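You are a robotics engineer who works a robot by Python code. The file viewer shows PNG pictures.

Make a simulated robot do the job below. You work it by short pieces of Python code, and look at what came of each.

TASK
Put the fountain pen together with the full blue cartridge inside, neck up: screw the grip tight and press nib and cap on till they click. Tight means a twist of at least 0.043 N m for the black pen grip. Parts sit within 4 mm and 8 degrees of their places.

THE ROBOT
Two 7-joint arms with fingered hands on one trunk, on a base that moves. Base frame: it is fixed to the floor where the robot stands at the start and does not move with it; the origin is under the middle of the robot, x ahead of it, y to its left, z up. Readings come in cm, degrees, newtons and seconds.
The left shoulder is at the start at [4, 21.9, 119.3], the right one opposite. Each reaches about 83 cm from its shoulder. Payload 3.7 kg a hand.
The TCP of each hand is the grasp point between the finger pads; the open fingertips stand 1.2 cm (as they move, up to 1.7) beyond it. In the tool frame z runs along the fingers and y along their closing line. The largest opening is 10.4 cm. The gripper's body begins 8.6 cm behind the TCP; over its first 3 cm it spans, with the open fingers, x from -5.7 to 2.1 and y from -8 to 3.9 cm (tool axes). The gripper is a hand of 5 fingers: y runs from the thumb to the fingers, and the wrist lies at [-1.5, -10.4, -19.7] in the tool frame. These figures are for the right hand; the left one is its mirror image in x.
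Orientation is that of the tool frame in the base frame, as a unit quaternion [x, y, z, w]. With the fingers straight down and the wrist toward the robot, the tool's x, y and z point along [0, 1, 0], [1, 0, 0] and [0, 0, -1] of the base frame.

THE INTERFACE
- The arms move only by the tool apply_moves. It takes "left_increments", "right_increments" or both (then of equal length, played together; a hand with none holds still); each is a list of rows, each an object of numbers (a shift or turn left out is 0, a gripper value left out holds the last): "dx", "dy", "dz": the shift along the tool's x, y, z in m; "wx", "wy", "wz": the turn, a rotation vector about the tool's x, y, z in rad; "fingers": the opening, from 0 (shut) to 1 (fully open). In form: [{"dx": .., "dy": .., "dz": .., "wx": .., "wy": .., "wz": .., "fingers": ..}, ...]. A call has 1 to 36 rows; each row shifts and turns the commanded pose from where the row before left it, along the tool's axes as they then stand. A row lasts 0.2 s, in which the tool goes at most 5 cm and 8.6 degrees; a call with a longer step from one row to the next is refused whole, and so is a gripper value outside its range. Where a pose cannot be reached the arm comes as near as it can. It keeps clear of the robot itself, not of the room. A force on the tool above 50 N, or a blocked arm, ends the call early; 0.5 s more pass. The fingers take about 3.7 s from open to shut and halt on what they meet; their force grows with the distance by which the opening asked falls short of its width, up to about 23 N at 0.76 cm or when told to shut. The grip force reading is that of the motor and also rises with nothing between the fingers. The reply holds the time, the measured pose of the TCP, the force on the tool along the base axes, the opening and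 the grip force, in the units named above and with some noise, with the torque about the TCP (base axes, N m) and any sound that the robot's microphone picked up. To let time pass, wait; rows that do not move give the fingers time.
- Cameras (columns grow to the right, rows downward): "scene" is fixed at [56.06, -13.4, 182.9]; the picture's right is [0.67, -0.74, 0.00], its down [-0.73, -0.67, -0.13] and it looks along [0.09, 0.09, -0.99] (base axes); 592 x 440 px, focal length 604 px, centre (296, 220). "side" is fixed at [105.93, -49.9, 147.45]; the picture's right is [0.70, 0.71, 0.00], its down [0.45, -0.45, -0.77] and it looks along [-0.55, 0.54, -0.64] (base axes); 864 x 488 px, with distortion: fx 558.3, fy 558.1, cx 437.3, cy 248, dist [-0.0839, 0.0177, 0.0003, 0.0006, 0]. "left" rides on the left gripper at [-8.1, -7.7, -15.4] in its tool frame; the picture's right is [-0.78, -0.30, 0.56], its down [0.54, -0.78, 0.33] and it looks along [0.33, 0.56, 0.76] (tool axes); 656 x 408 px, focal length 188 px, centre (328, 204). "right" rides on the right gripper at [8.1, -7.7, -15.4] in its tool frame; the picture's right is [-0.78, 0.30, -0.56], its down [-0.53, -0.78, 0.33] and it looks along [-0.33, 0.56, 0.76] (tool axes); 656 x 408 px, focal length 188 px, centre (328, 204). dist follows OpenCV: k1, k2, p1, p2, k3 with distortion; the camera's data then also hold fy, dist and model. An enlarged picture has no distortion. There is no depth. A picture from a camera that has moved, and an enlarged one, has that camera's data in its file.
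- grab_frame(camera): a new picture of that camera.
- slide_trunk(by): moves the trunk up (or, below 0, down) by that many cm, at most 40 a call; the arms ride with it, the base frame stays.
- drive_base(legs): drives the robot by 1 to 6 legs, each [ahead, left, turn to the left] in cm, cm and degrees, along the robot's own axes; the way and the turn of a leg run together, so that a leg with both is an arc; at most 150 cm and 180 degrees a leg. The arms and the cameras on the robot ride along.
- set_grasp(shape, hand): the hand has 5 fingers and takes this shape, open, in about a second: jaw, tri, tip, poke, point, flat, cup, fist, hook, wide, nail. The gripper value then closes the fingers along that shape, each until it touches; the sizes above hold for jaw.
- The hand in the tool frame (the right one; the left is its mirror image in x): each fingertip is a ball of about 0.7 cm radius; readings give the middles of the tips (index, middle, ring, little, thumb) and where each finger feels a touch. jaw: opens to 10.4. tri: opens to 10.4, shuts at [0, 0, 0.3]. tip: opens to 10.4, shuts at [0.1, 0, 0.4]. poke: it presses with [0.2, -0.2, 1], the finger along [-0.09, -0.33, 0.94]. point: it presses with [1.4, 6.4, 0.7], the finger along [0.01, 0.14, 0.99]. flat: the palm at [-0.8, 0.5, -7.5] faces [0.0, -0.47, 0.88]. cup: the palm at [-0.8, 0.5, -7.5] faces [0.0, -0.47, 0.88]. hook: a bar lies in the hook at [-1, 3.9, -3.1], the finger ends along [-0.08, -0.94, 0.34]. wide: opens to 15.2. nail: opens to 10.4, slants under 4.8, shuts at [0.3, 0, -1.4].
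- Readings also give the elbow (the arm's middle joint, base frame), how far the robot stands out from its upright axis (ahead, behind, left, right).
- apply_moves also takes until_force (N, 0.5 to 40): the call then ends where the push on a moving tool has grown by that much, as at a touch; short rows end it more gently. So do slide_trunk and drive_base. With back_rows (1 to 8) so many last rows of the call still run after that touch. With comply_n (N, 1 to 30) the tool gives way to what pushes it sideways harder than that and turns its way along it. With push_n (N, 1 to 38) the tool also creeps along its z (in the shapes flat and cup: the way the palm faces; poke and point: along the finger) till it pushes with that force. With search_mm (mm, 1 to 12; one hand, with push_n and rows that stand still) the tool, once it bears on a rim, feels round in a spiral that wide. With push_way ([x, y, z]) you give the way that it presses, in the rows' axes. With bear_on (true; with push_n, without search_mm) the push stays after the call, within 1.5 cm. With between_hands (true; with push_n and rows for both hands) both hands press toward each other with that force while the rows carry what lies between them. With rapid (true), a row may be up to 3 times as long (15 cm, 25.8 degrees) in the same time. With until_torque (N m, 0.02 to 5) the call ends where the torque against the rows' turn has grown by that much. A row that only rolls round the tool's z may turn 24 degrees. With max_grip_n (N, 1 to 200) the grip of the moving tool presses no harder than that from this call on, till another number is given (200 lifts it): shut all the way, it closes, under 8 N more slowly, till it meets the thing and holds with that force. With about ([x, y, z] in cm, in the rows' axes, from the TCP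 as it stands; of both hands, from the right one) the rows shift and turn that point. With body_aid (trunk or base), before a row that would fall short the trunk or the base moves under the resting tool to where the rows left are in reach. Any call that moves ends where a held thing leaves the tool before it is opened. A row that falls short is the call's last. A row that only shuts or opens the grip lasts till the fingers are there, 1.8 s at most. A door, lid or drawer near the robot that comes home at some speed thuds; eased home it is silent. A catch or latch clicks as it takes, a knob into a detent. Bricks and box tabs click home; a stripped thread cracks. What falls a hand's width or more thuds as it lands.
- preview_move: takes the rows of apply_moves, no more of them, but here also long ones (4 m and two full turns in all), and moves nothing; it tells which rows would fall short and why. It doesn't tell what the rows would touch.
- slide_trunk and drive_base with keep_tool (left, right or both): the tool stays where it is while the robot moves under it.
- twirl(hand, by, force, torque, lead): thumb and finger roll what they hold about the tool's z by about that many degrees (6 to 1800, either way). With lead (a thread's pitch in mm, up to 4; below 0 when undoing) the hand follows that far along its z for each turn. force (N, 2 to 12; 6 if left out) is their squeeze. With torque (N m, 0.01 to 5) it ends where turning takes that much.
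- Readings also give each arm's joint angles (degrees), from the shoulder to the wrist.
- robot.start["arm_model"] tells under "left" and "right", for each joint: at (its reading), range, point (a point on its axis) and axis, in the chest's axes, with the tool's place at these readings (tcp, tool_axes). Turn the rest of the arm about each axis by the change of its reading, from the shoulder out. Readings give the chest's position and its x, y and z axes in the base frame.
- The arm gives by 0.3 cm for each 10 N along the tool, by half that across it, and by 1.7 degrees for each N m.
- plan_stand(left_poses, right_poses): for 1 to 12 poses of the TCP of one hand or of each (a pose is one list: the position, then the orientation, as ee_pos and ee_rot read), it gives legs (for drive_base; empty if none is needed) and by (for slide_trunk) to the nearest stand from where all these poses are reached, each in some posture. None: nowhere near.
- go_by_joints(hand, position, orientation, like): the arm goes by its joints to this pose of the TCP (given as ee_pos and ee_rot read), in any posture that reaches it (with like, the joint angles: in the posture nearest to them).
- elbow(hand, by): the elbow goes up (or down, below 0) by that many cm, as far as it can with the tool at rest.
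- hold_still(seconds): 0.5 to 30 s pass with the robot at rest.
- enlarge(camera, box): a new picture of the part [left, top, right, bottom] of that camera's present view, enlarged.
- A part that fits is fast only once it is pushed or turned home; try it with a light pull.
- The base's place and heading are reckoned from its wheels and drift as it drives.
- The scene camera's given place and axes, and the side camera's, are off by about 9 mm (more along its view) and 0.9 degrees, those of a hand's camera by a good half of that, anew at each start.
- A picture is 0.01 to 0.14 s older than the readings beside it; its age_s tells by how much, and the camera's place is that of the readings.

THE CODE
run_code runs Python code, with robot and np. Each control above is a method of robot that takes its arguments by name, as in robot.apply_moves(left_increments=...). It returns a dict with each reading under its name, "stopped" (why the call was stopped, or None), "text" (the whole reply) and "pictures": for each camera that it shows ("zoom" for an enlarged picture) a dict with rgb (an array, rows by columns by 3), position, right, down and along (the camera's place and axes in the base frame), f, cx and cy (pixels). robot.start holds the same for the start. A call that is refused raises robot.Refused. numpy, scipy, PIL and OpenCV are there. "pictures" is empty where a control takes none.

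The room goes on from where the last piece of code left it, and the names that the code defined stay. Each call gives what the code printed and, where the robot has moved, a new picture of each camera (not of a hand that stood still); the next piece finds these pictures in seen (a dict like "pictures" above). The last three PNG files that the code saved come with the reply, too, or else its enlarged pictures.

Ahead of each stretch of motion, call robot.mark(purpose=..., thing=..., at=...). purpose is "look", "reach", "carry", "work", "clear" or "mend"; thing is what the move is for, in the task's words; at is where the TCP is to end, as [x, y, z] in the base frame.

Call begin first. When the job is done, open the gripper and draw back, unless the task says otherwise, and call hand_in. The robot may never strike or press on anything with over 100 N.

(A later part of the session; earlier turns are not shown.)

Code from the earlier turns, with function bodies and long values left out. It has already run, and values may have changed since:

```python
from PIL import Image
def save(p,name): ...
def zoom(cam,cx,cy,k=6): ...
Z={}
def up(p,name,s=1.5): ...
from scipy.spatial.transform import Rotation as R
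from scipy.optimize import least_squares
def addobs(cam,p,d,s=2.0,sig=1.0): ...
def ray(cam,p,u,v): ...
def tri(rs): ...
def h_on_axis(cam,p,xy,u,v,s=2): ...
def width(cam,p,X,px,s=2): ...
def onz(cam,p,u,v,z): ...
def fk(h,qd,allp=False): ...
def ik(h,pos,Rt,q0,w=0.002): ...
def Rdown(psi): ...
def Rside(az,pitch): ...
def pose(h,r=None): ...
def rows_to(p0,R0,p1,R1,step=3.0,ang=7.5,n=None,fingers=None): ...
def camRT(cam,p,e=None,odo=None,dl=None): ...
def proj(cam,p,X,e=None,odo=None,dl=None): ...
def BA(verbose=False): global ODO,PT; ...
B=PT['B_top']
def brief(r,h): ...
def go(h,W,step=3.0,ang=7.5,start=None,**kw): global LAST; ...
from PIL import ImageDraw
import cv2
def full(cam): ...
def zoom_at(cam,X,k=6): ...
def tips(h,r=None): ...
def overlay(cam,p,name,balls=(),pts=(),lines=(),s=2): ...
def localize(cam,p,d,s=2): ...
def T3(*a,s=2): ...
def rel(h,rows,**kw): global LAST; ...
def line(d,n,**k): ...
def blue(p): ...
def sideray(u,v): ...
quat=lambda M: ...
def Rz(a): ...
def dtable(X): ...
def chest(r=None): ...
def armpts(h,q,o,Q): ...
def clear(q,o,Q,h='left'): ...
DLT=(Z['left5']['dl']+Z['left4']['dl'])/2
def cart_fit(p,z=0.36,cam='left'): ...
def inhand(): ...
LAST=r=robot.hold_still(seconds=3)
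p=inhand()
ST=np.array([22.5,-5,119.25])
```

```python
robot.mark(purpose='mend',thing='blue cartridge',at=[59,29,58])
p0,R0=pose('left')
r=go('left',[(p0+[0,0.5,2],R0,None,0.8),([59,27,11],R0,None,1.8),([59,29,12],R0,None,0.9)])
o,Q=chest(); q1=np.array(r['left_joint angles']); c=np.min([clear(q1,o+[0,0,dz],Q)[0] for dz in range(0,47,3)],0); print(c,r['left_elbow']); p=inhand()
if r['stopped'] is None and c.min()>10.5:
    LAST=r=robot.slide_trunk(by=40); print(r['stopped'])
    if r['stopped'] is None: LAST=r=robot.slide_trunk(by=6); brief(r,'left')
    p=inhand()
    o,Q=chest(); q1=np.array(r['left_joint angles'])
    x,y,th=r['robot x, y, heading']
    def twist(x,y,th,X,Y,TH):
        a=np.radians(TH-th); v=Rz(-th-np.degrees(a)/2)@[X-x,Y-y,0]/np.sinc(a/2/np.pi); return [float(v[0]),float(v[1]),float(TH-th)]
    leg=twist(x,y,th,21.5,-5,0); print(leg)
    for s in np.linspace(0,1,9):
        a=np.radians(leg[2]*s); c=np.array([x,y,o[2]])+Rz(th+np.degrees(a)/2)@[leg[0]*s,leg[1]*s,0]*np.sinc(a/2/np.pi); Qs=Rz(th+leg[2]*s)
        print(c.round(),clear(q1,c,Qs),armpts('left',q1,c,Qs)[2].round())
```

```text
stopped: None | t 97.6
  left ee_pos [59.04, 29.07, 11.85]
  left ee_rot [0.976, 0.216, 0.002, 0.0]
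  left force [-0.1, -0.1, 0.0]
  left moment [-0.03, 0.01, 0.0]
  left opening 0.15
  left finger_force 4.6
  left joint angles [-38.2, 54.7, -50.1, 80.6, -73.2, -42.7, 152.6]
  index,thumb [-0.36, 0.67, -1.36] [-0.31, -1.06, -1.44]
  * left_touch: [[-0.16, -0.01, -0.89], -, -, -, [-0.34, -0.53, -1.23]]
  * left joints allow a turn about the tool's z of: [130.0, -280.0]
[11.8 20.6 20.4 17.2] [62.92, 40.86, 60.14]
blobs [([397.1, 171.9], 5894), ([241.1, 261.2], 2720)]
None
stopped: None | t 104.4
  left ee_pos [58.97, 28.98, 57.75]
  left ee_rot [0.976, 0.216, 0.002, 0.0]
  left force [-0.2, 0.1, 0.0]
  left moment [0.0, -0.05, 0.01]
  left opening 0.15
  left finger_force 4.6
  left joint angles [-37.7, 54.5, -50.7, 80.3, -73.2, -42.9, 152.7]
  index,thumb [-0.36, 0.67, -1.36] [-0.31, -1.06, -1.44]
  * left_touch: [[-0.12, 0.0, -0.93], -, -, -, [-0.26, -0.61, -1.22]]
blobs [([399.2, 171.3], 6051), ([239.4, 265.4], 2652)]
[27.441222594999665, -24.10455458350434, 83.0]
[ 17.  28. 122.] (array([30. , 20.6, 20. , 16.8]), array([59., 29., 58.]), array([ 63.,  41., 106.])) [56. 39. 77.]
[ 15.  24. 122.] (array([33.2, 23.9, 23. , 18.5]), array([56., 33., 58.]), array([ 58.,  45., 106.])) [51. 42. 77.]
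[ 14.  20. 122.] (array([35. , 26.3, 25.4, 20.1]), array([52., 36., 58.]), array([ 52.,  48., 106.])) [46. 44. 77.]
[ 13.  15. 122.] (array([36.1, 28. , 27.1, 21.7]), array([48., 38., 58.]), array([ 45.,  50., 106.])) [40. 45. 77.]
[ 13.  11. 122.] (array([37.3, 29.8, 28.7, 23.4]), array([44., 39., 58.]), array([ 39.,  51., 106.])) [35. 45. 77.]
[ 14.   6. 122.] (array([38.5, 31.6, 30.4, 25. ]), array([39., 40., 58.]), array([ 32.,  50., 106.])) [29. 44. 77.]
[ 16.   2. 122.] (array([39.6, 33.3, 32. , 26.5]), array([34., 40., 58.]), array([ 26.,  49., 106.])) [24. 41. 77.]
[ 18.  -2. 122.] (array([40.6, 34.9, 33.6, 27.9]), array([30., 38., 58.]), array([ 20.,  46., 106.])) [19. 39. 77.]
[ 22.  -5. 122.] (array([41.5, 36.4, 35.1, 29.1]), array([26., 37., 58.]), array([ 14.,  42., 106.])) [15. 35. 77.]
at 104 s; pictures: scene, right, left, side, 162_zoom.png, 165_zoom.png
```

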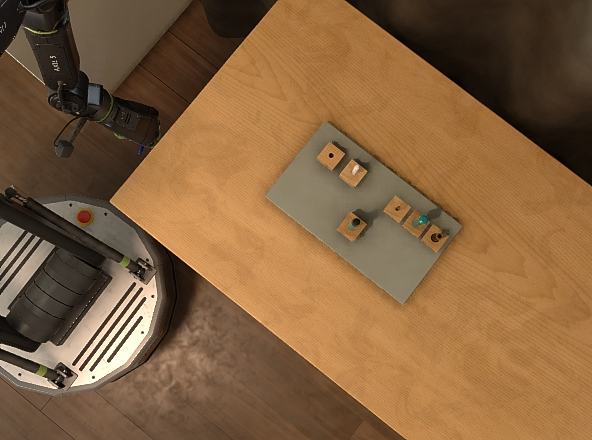

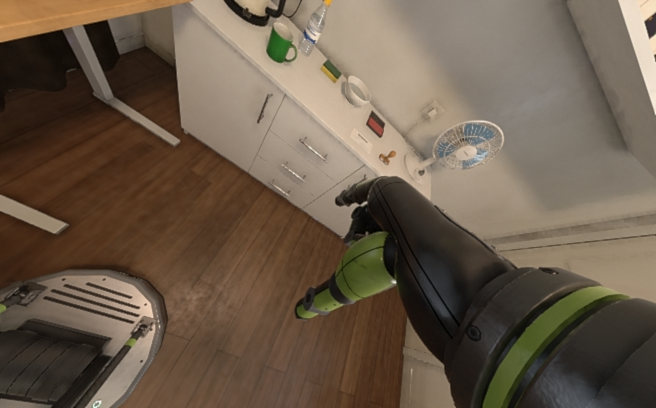

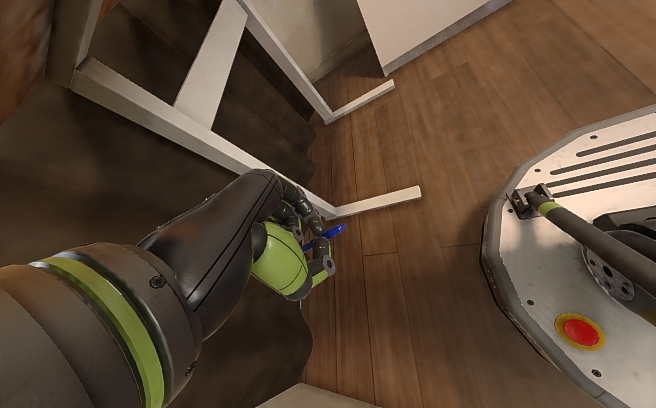

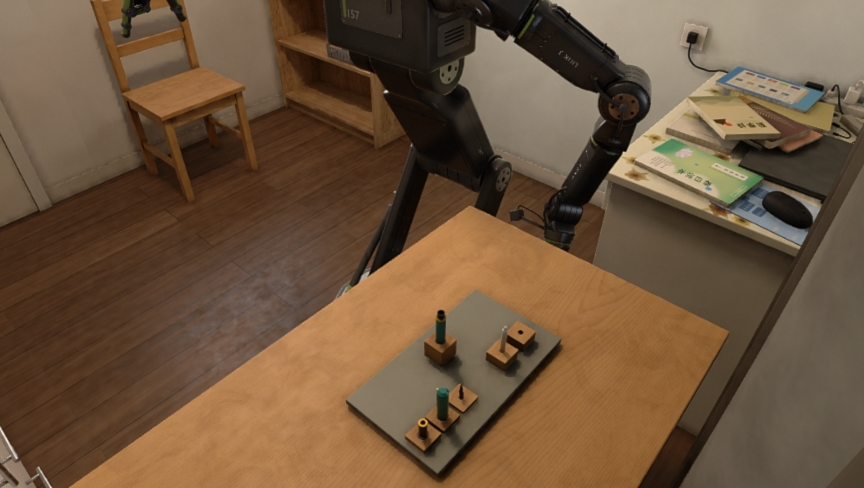

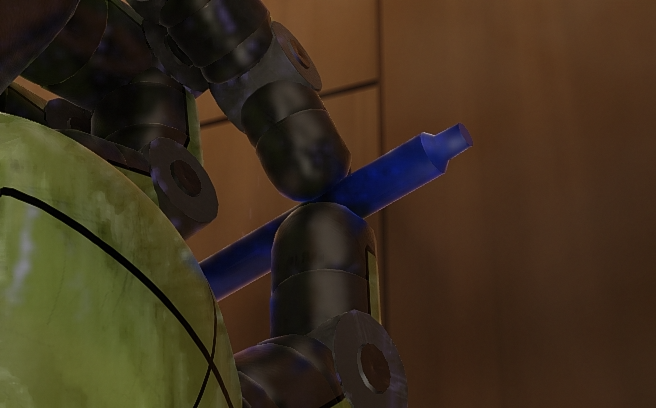

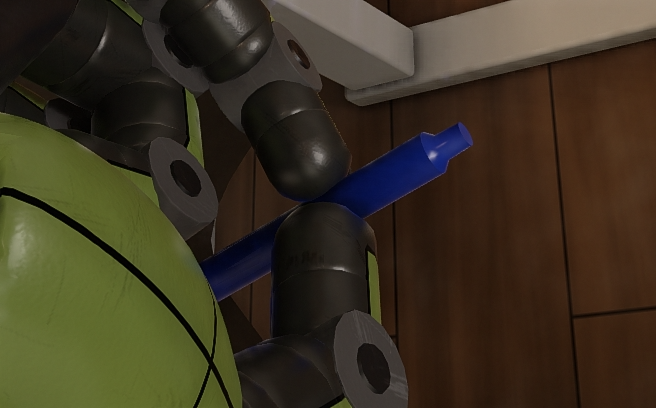

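```python
robot.mark(purpose='carry',thing='blue cartridge',at=[70.5,-14.3,99.5])
LAST=r=robot.drive_base(legs=[leg]); brief(r,'left'); print(r['robot x, y, heading'],r['chest position'],r['right_ee_pos'])
p=inhand()
p0,R0=pose('left'); o,Q=chest()
W=[(p0,R0),(np.array([42,36,72.]),Rside(-55,60)),(np.array([54,32,92.]),Rside(-50,25)),(np.array([63,18,101.]),Rside(-55,5)),(np.array([69,-8,101.]),Rside(-70,0)),(B+[0.3,-1,2],Rside(-70,0))]
rows=sum([rows_to(*W[i],*W[i+1],step=4,ang=8) for i in range(len(W)-1)],[])
print(len(rows),robot.preview_move(left_increments=rows)['text'])
q=np.array(r['left_joint angles'])
for w in W[1:]:
    q,e,m=ik('left',Q.T@(w[0]-o),Q.T@w[1],q,w=0.01); print(q.round(),round(e,1),clear(q,o,Q))
```

```text
stopped: None | t 108.3
  left ee_pos [25.74, 36.74, 57.95]
  left ee_rot [0.584, 0.812, 0.002, -0.002]
  left force [-1.0, 0.7, 0.7]
  left moment [0.02, -0.03, -0.03]
  left opening 0.15
  left finger_force 4.8
  left joint angles [-37.9, 54.7, -50.7, 80.5, -73.1, -43.0, 152.8]
  index,thumb [-0.36, 0.67, -1.36] [-0.31, -1.06, -1.44]
  * left_touch: [[-0.11, 0.03, -0.91], -, -, -, [-0.21, -0.6, -1.21]]
  * cut short: leg 1
[22.24, -5.01, 0.6] [22.09, -4.82, 122.23] [60.48, -35.43, 114.58]
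blobs [([401.8, 167.7], 5479), ([240.6, 263.6], 3144)]
27 every row is in reach
left fingertips at the last pose, as now bent (base frame): [[70.7, -13.0, 96.8], [68.3, -9.3, 95.6], [67.9, -8.7, 93.9], [67.6, -8.2, 92.7], [69.0, -13.5, 96.7]]
[-62.  57.  -1. 105. -72. -17. 172.] 0.1 (array([43.1, 29.4, 21. , 19. ]), array([42., 36., 72.]), array([ 11.,  44., 113.]))
[-60.  43.  29. 122. -51.   7. 172.] 0.0 (array([43.1, 28.8, 15.1, 27.6]), array([54., 32., 92.]), array([  7.,  39., 110.]))
[-30.  51.  -1. 130. -39. -12. 168.] 0.0 (array([39.9, 19.6, 16. , 26.5]), array([ 63.,  18., 101.]), array([ 17.,  42., 104.]))
[ 14.  25. -47. 114. -28. -24. 143.] 0.0 (array([19.6, 12.5, 14.5, 24.1]), array([ 69.,  -8., 101.]), array([34., 29., 94.]))
[ 12.   9. -45.  99. -38. -17. 142.] 0.0 (array([15.7,  8.9, 10. , 19.6]), array([ 71., -15.,  96.]), array([33., 21., 92.]))
at 108 s; pictures: scene, right, left, side, 168_zoom.png
```

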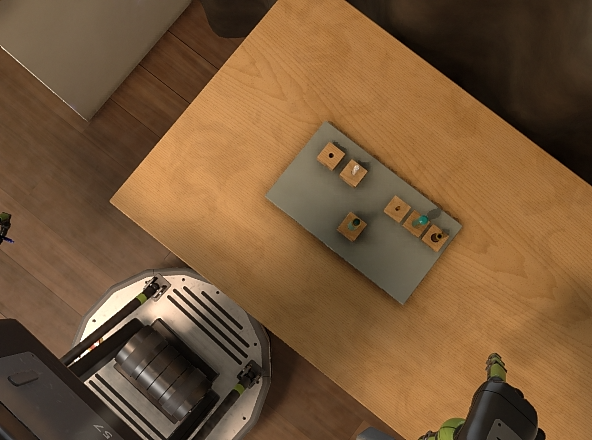

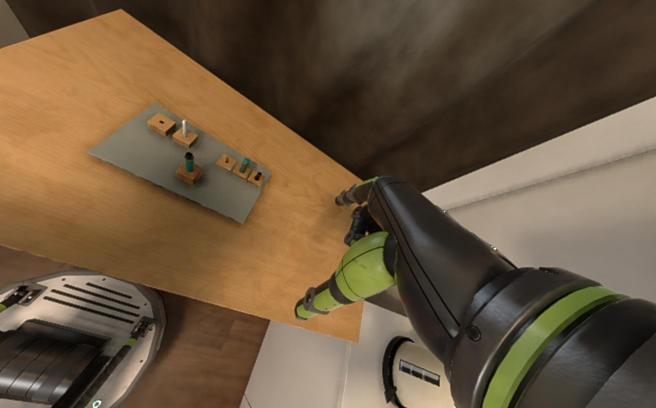

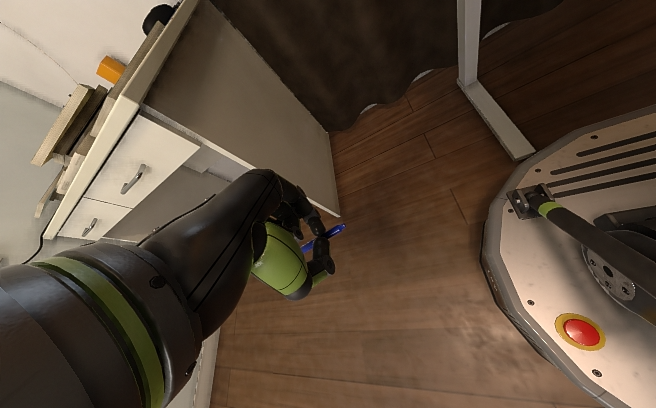

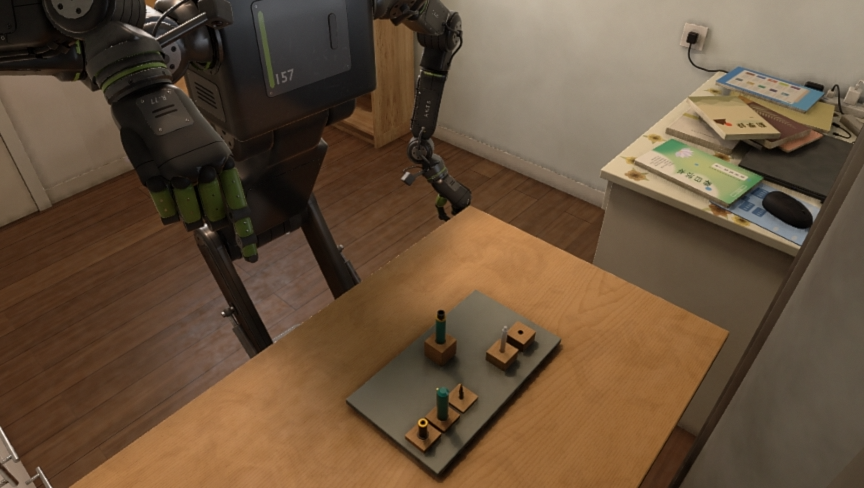

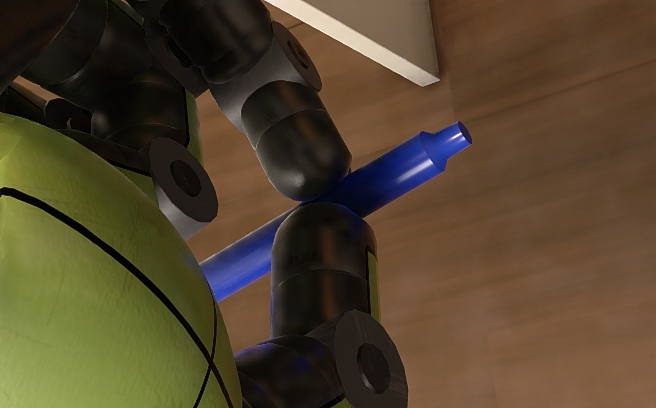

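```python
W=[(p0,R0),(np.array([48,37,70.]),Rside(-70,65)),(np.array([62,32,90.]),Rside(-72,30)),(np.array([67,20,100.5]),Rside(-72,8)),(np.array([69,-3,102.]),Rside(-72,0)),(B+[0.3,-1,6.5],Rside(-72,0))]
rows=sum([rows_to(*W[i],*W[i+1],step=3.2,ang=7) for i in range(len(W)-1)],[])
t=robot.preview_move(left_increments=rows)['text']; print(len(rows),t)
q=np.array(r['left_joint angles']); ok=True
for w in W[1:]:
    q,e,m=ik('left',Q.T@(w[0]-o),Q.T@w[1],q,w=0.005); c=clear(q,o,Q); print(q.round(),round(e,1),c); ok&=c[0].min()>10
if ok and 'every row' in t:
    r=rel('left',rows); print(r['left_elbow']); p=inhand()
    for c,n in(('side','a'),('left','b'),('right','c')):
        Z[c+'8']=zoom_at(c,B+[0,0,2.5],4 if c!='side' else 4.5); overlay(c,Z[c+'8'],n+'.png',[],list(PT.values()))
```

```text
34 every row is in reach
left fingertips at the last pose, as now bent (base frame): [[70.8, -13.1, 101.2], [68.6, -9.3, 100.0], [68.2, -8.7, 98.3], [67.9, -8.1, 97.1], [69.1, -13.5, 101.1]]
[-44.  61.  -7.  95. -65.  -2. 156.] 0.0 (array([42.2, 27.6, 21.8, 16.9]), array([48., 37., 70.]), array([ 16.,  45., 110.]))
[-34.  64.  10.  99. -39.  25. 162.] 0.0 (array([41.7, 30.8, 13.6, 28.1]), array([62., 32., 90.]), array([ 19.,  46., 110.]))
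[-14.  62.  -7. 112. -26.  12. 166.] 0.0 (array([39.6, 24. , 15.5, 28.5]), array([ 67.,  20., 101.]), array([ 24.,  45., 107.]))
[ 14.  35. -44. 117. -21. -19. 145.] 0.0 (array([24.2, 14.4, 15.5, 25.1]), array([ 69.,  -3., 102.]), array([34., 34., 97.]))
[ 19.  14. -50. 105. -27. -24. 138.] 0.0 (array([14.4, 11.3, 14.5, 24.1]), array([ 71., -15., 101.]), array([37., 23., 93.]))
stopped: None | t 118.5
  left ee_pos [70.45, -14.49, 100.73]
  left ee_rot [0.417, 0.572, -0.415, 0.571]
  left force [-0.3, -1.0, -0.7]
  left moment [0.0, -0.01, 0.06]
  left opening 0.15
  left finger_force 4.9
  left joint angles [17.0, 13.4, -48.2, 106.1, -24.5, -23.5, 134.4]
  index,thumb [-0.36, 0.67, -1.36] [-0.31, -1.06, -1.44]
  * left_touch: [[-0.08, 0.0, -0.96], -, -, -, [-0.21, -0.66, -1.24]]
  * left joints allow a turn about the tool's z of: [40.0, -140.0]
[36.11, 23.13, 92.6]
blobs [([399.4, 169.2], 6064)]
at 120 s; pictures: scene, left, side, a.png, b.png, c.png
```

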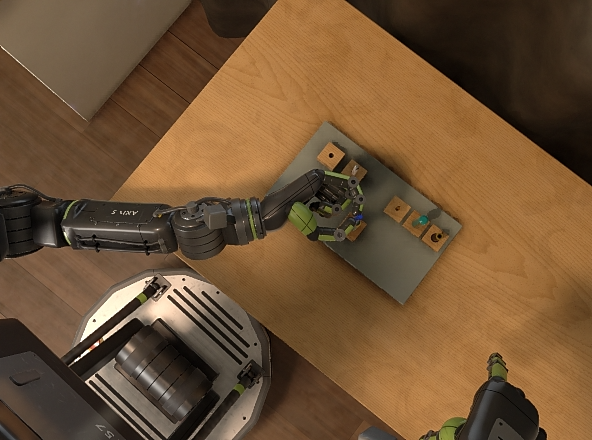

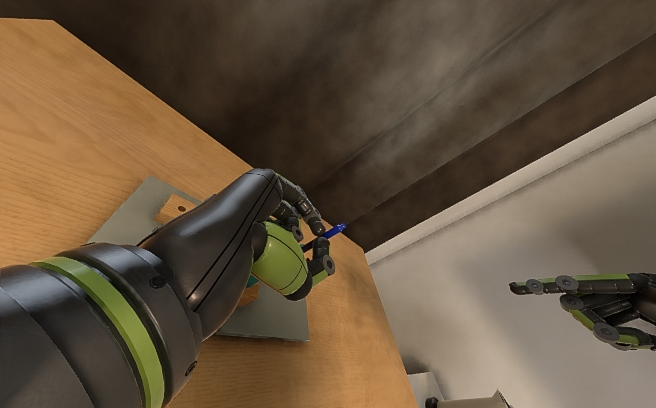

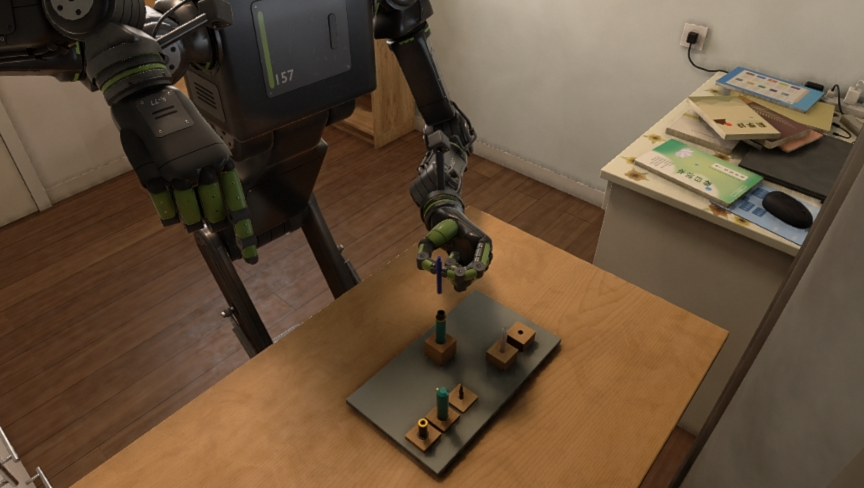

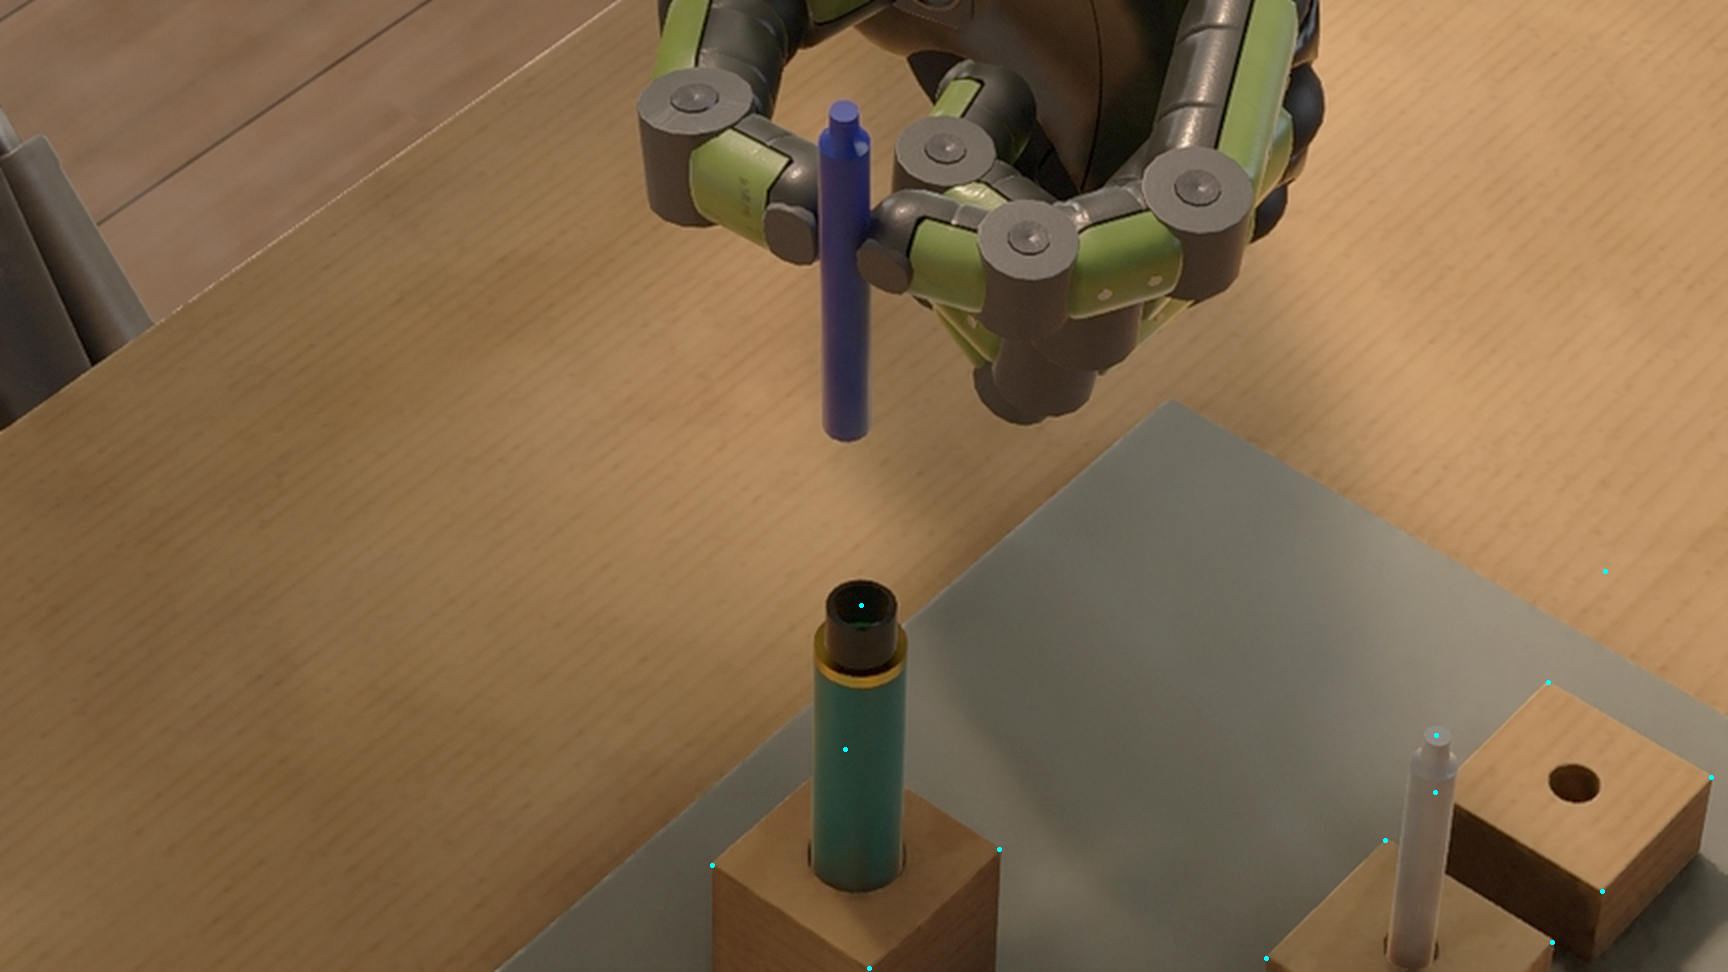

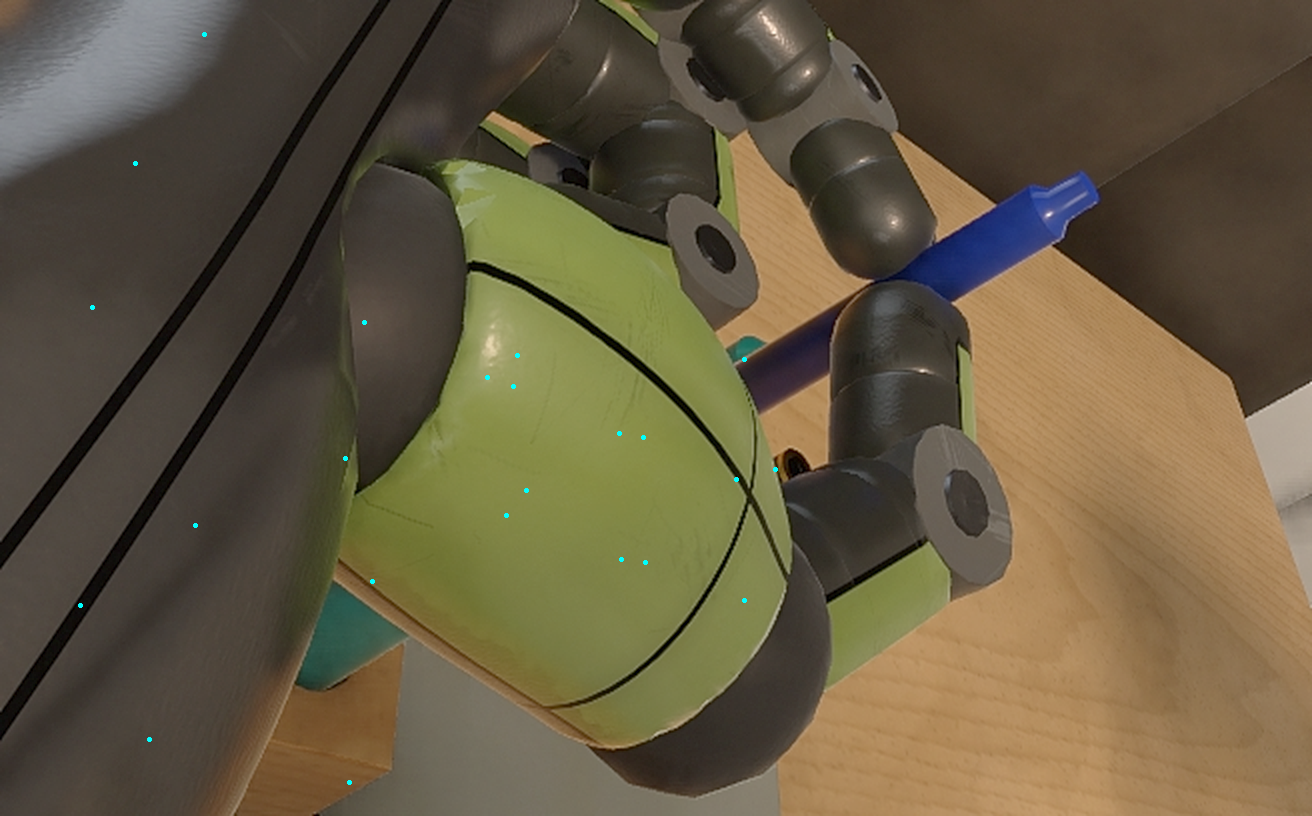

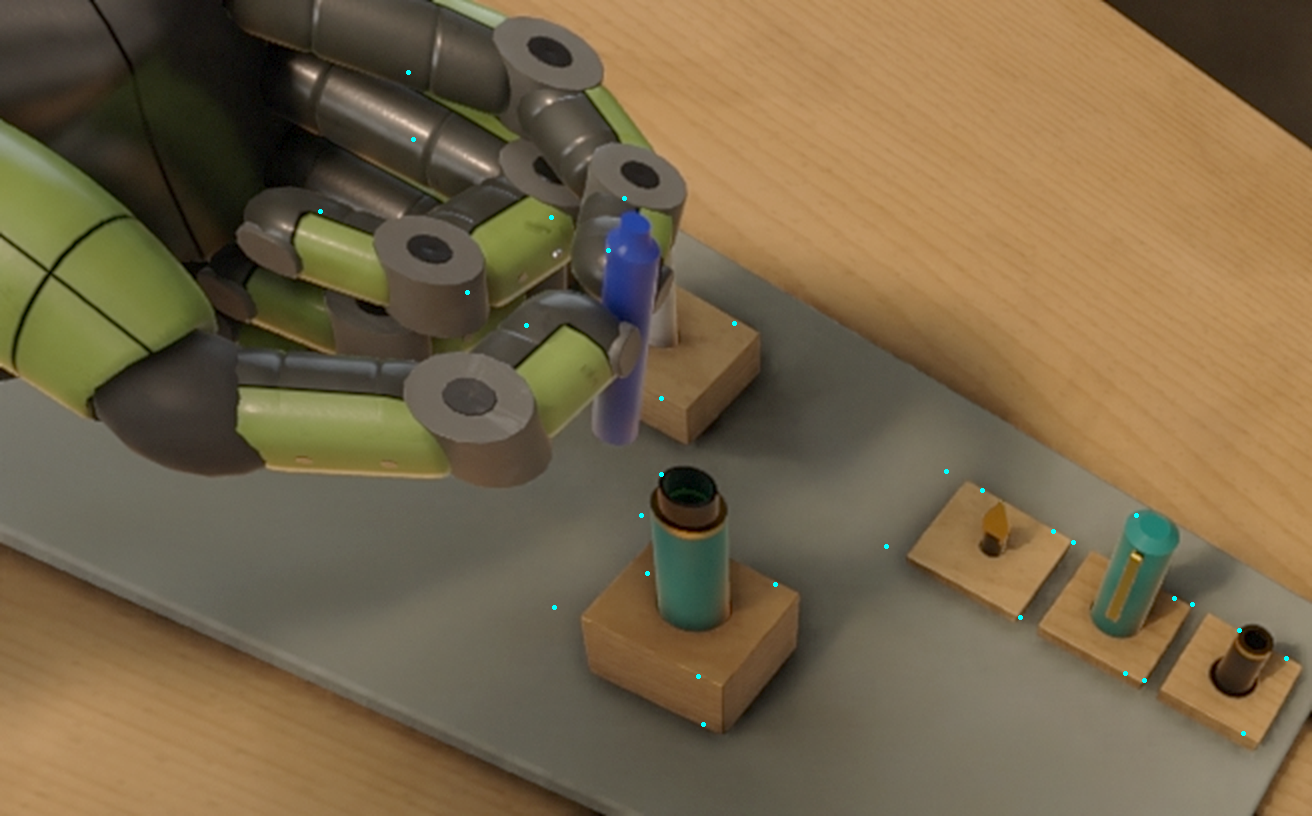

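```python
from scipy.ndimage import map_coordinates, gaussian_filter
def localize(cam,p,d,s=2,sp=.5):
    X=np.array([PT[n] for n in d]); uv=np.array(list(d.values()))/s
    f=lambda x: np.concatenate([((proj(cam,p,X,dl=x)-uv)/.7).ravel(),x/[sp,sp,sp,.008,.008,.008]])
    o=least_squares(f,np.zeros(6),loss='soft_l1'); p['dl']=o.x; print(cam,'dl',o.x[:3].round(2),np.degrees(o.x[3:]).round(2),'res',np.abs(o.fun[:-6]*.7).max().round(1)); return o.x
DLR=localize('right',Z['right8'],dict(B_mp=(582,618),B_mm=(723,685),B_pm=(799,594),B_top=(688,486),W_pm=(759,334),W_mm=(686,408),N_pp=(968,481),N_mp=(908,556),N_pm=(1072,540),C_pp=(1092,552),C_pm=(1190,605),C_mp=(1040,626),G_pp=(1208,613),G_pm=(1301,665),G_mp=(1162,688),G_top=(1254,639)))
def edge(p,u,n,rng=4):
    if 'sm' not in p: p['sm']=[gaussian_filter(np.sqrt(p['rgb'][...,k].astype(float)),0.7) for k in range(3)]
    ts=np.arange(-rng-1,rng+1.01,.25); tg=np.array([-n[1],n[0]])
    pr=np.mean([[map_coordinates(s,[u[1]+ts*n[1]+a*tg[1]-.5,u[0]+ts*n[0]+a*tg[0]-.5],order=1) for s in p['sm']] for a in(-1,0,1)],0)
    g=np.linalg.norm(pr[:,8:]-pr[:,:-8],axis=0); t=ts[4:-4]; i=np.argmax(g); w=np.maximum(g-0.6*g[i],0)*(np.abs(t-t[i])<1.6)
    return (w@t)/max(w.sum(),1e-9),g[i]
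def sil(cam,p,A,Bq,rad,z,side):
    X=A+(Bq-A)*(z-A[2])/(Bq[2]-A[2]); t=camRT(cam,p)[1]; n=np.cross(X-t,Bq-A); n/=np.linalg.norm(n)
    u=proj(cam,p,X+side*rad*n); d=proj(cam,p,X+side*rad*n+0.02*(Bq-A))-u; d/=np.linalg.norm(d); return u,np.array([-d[1],d[0]])
def cylfit(A,Bq,rad,views,rngs=(6,3,2.5),show=None):
    """A low, Bq high; views: (cam,pic,[(side,z0,z1)])  side +1 = right as seen with the axis up"""
    x=np.r_[A[:2],Bq[:2],rad]; mk=lambda x:(np.r_[x[:2],A[2]],np.r_[x[2:4],Bq[2]],x[4]); x0=x.copy()
    for rg in rngs:
        S=[]
        for cam,p,segs in views:
            for sd,z0,z1 in segs:
                for z in np.linspace(z0,z1,max(3,int((z1-z0)/.12))):
                    u,n=sil(cam,p,*mk(x),z,sd); t,g=edge(p,u,n,rg); S.append((cam,p,z,sd,u+t*n,n))
        o=least_squares(lambda x:np.r_[[(sil(c,p,*mk(x),z,sd)[0]-e)@n/.5 for c,p,z,sd,e,n in S],(x[4]-rad)/.01,(x[:4]-x0[:4])/.3],x,loss='cauchy'); x=o.x
    A2,B2,r2=mk(x); print('low',A2.round(3),'high',B2.round(3),'r',r2.round(3),'tilt deg',np.degrees((B2-A2)[:2]/(B2-A2)[2]).round(2),'med res',np.median(np.abs(o.fun)*.5).round(2))
    if show:
        ims=[]
        for cam,p,segs in views:
            im=overlay(cam,p,None,s=2); d=ImageDraw.Draw(im)
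            for c,q,z,sd,e,n in S:
                if q is p: u=sil(c,p,A2,B2,r2,z,sd)[0]*2; d.ellipse([u[0]-1,u[1]-1,u[0]+1,u[1]+1],fill=(255,0,0))
            c=proj(cam,p,(A2+B2)/2)*2; ims.append(im.crop((int(c[0]-250),int(c[1]-350),int(c[0]+250),int(c[1]+350))))
        out=Image.new('RGB',(500*len(ims),700))
        for i,im in enumerate(ims): out.paste(im,(500*i,0))
        out.save(show)
    return A2,B2
both=lambda a,b:[(1,a,b),(-1,a,b)]
top,e=T3(('side','8',844,111),('right','8',635,220)); bot,e2=T3(('side','8',846,425),('right','8',615,430)); print(top,e,bot,e2)
ps=zoom_at('side',B+[0,0,2.5],6); pr=zoom_at('right',B+[0,0,2.5],6); pr['dl']=DLR
CA,CB=cylfit(bot,top,.355,[('side',ps,both(bot[2]+.2,bot[2]+2.2)+both(top[2]-1.5,top[2]-.9)),('right',pr,[(1,bot[2]+.2,bot[2]+2),(-1,bot[2]+.1,bot[2]+.7)]+both(top[2]-1.5,top[2]-.9))],show='a.png')
BA_,BB_=cylfit(B-[0,0,5.5],B,.69,[('side',ps,both(89.2,93.1)),('right',pr,both(89.3,93.1))],show='b.png')
pc=zoom_at('scene',B+[0,0,6],6); overlay('scene',pc,'c.png',[(CB,.2)],[CA,CB,BB_],s=2)
```

```text
right dl [-0.08 -0.2  -0.28] [ 0.05 -0.3  -0.16] res 0.8
[ 69.61647869 -13.48813748 103.53433814] [0.021, 0.021] [ 69.25157391 -12.98870462  96.99691353] [0.011, 0.011]
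low [ 69.27  -13.008  96.997] high [ 69.622 -13.48  103.534] r 0.338 tilt deg [ 3.08 -4.14] med res 0.4
low [ 70.311 -13.655  88.95 ] high [ 70.208 -13.59   94.45 ] r 0.679 tilt deg [-1.07  0.68] med res 0.56
at 124 s; pictures: a.png, b.png, c.png
```

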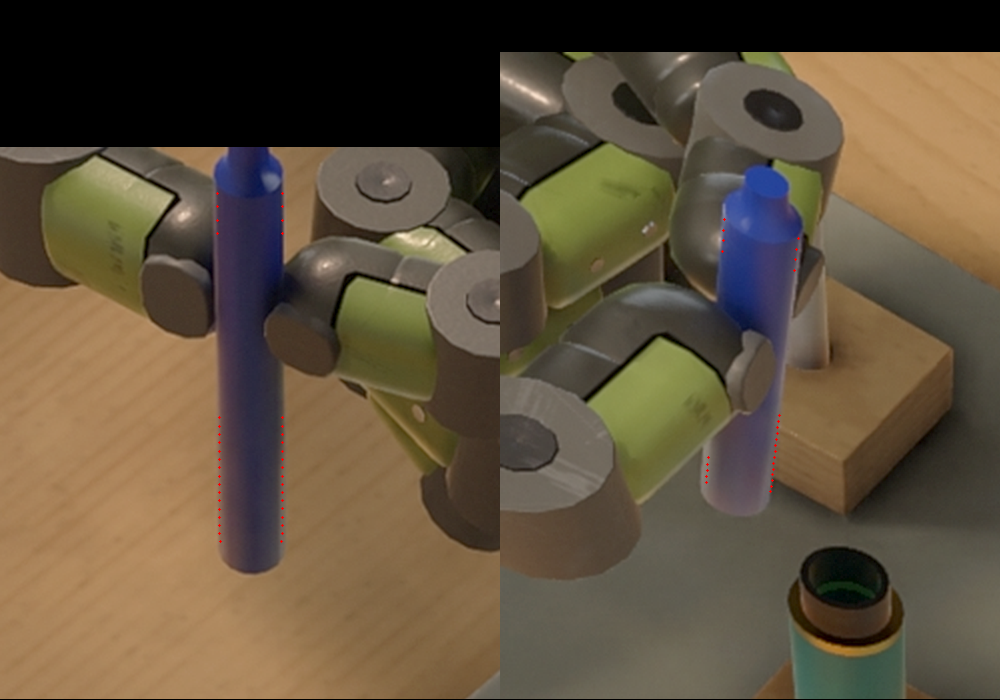

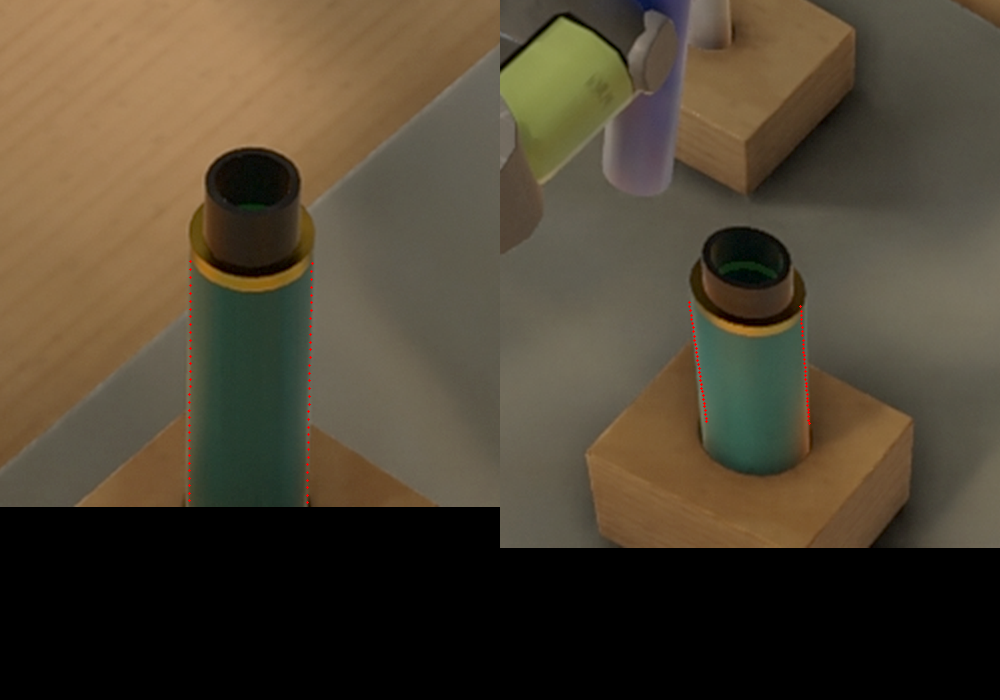

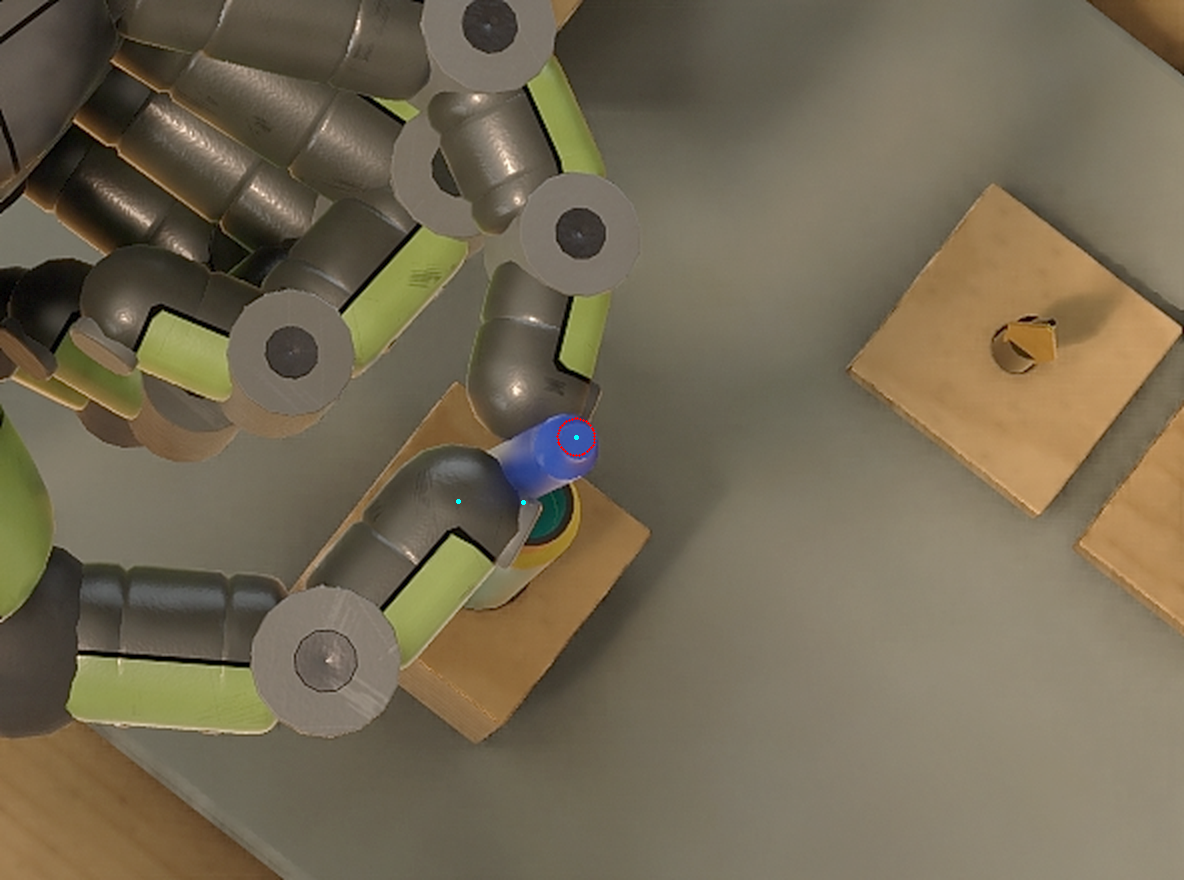

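```python
def align(h,bot,top,target,upv=(0,0,1.)):
    p0,R0=pose(h); a=(top-bot)/np.linalg.norm(top-bot); upv=np.array(upv)/np.linalg.norm(upv); c=np.cross(a,upv); dR=R.from_rotvec(c/np.linalg.norm(c)*np.arcsin(np.linalg.norm(c))).as_matrix()
    return dR
p0,R0=pose('left')
mid=bot+(top-bot)*0.6
OFFL=(p0+R0@[-0.33,-0.27,-0.97])-mid; print('reported minus structure',OFFL.round(2))
dR=align('left',bot,top,None)
ps_=p0-OFFL; p1=B+[0,0,0.45]+dR@(ps_-bot)+OFFL; R1=dR@R0
o,Q=chest(); q,e,m=ik('left',Q.T@(p1-[0,0,2.8]-o),Q.T@R1,np.array(LAST['left_joint angles']),w=0.01); print(q.round(),clear(q,o,Q))
r=go('left',[(p1,R1)],step=0.5,ang=2)
def views(k,X,cams=('side','right','scene'),pts=()):
    for c,n in zip(cams,'abc'):
        Z[c+k]=zoom_at(c,X,6)
        if c=='right': Z[c+k]['dl']=DLR
        overlay(c,Z[c+k],n+'.png',[],list(PT.values())+list(pts))
views('9',B+[0,0,2.5],pts=[B+[0,0,.45],B+[0,0,7.02]])
```

```text
reported minus structure [ 0.42 -0.36  0.14]
[  8.   3. -36.  92. -31.  -2. 129.] (array([16.9,  7.1,  7.4, 17.5]), array([ 71., -15.,  96.]), array([32., 18., 91.]))
stopped: None | t 127.4
  left ee_pos [71.51, -15.06, 98.85]
  left ee_rot [0.405, 0.54, -0.428, 0.601]
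  left force [0.3, 0.6, 0.3]
  left moment [0.0, -0.03, -0.02]
  left opening 0.15
  left finger_force 5.1
  left joint angles [11.1, 6.4, -40.5, 97.2, -32.0, -8.8, 135.4]
  index,thumb [-0.36, 0.67, -1.36] [-0.31, -1.06, -1.44]
  * left_touch: [[-0.06, 0.02, -0.82], -, -, -, [-0.2, -0.62, -1.16]]
  * left joints allow a turn about the tool's z of: [20.0, -200.0]
at 129 s; pictures: scene, left, side, a.png, b.png, c.png
```

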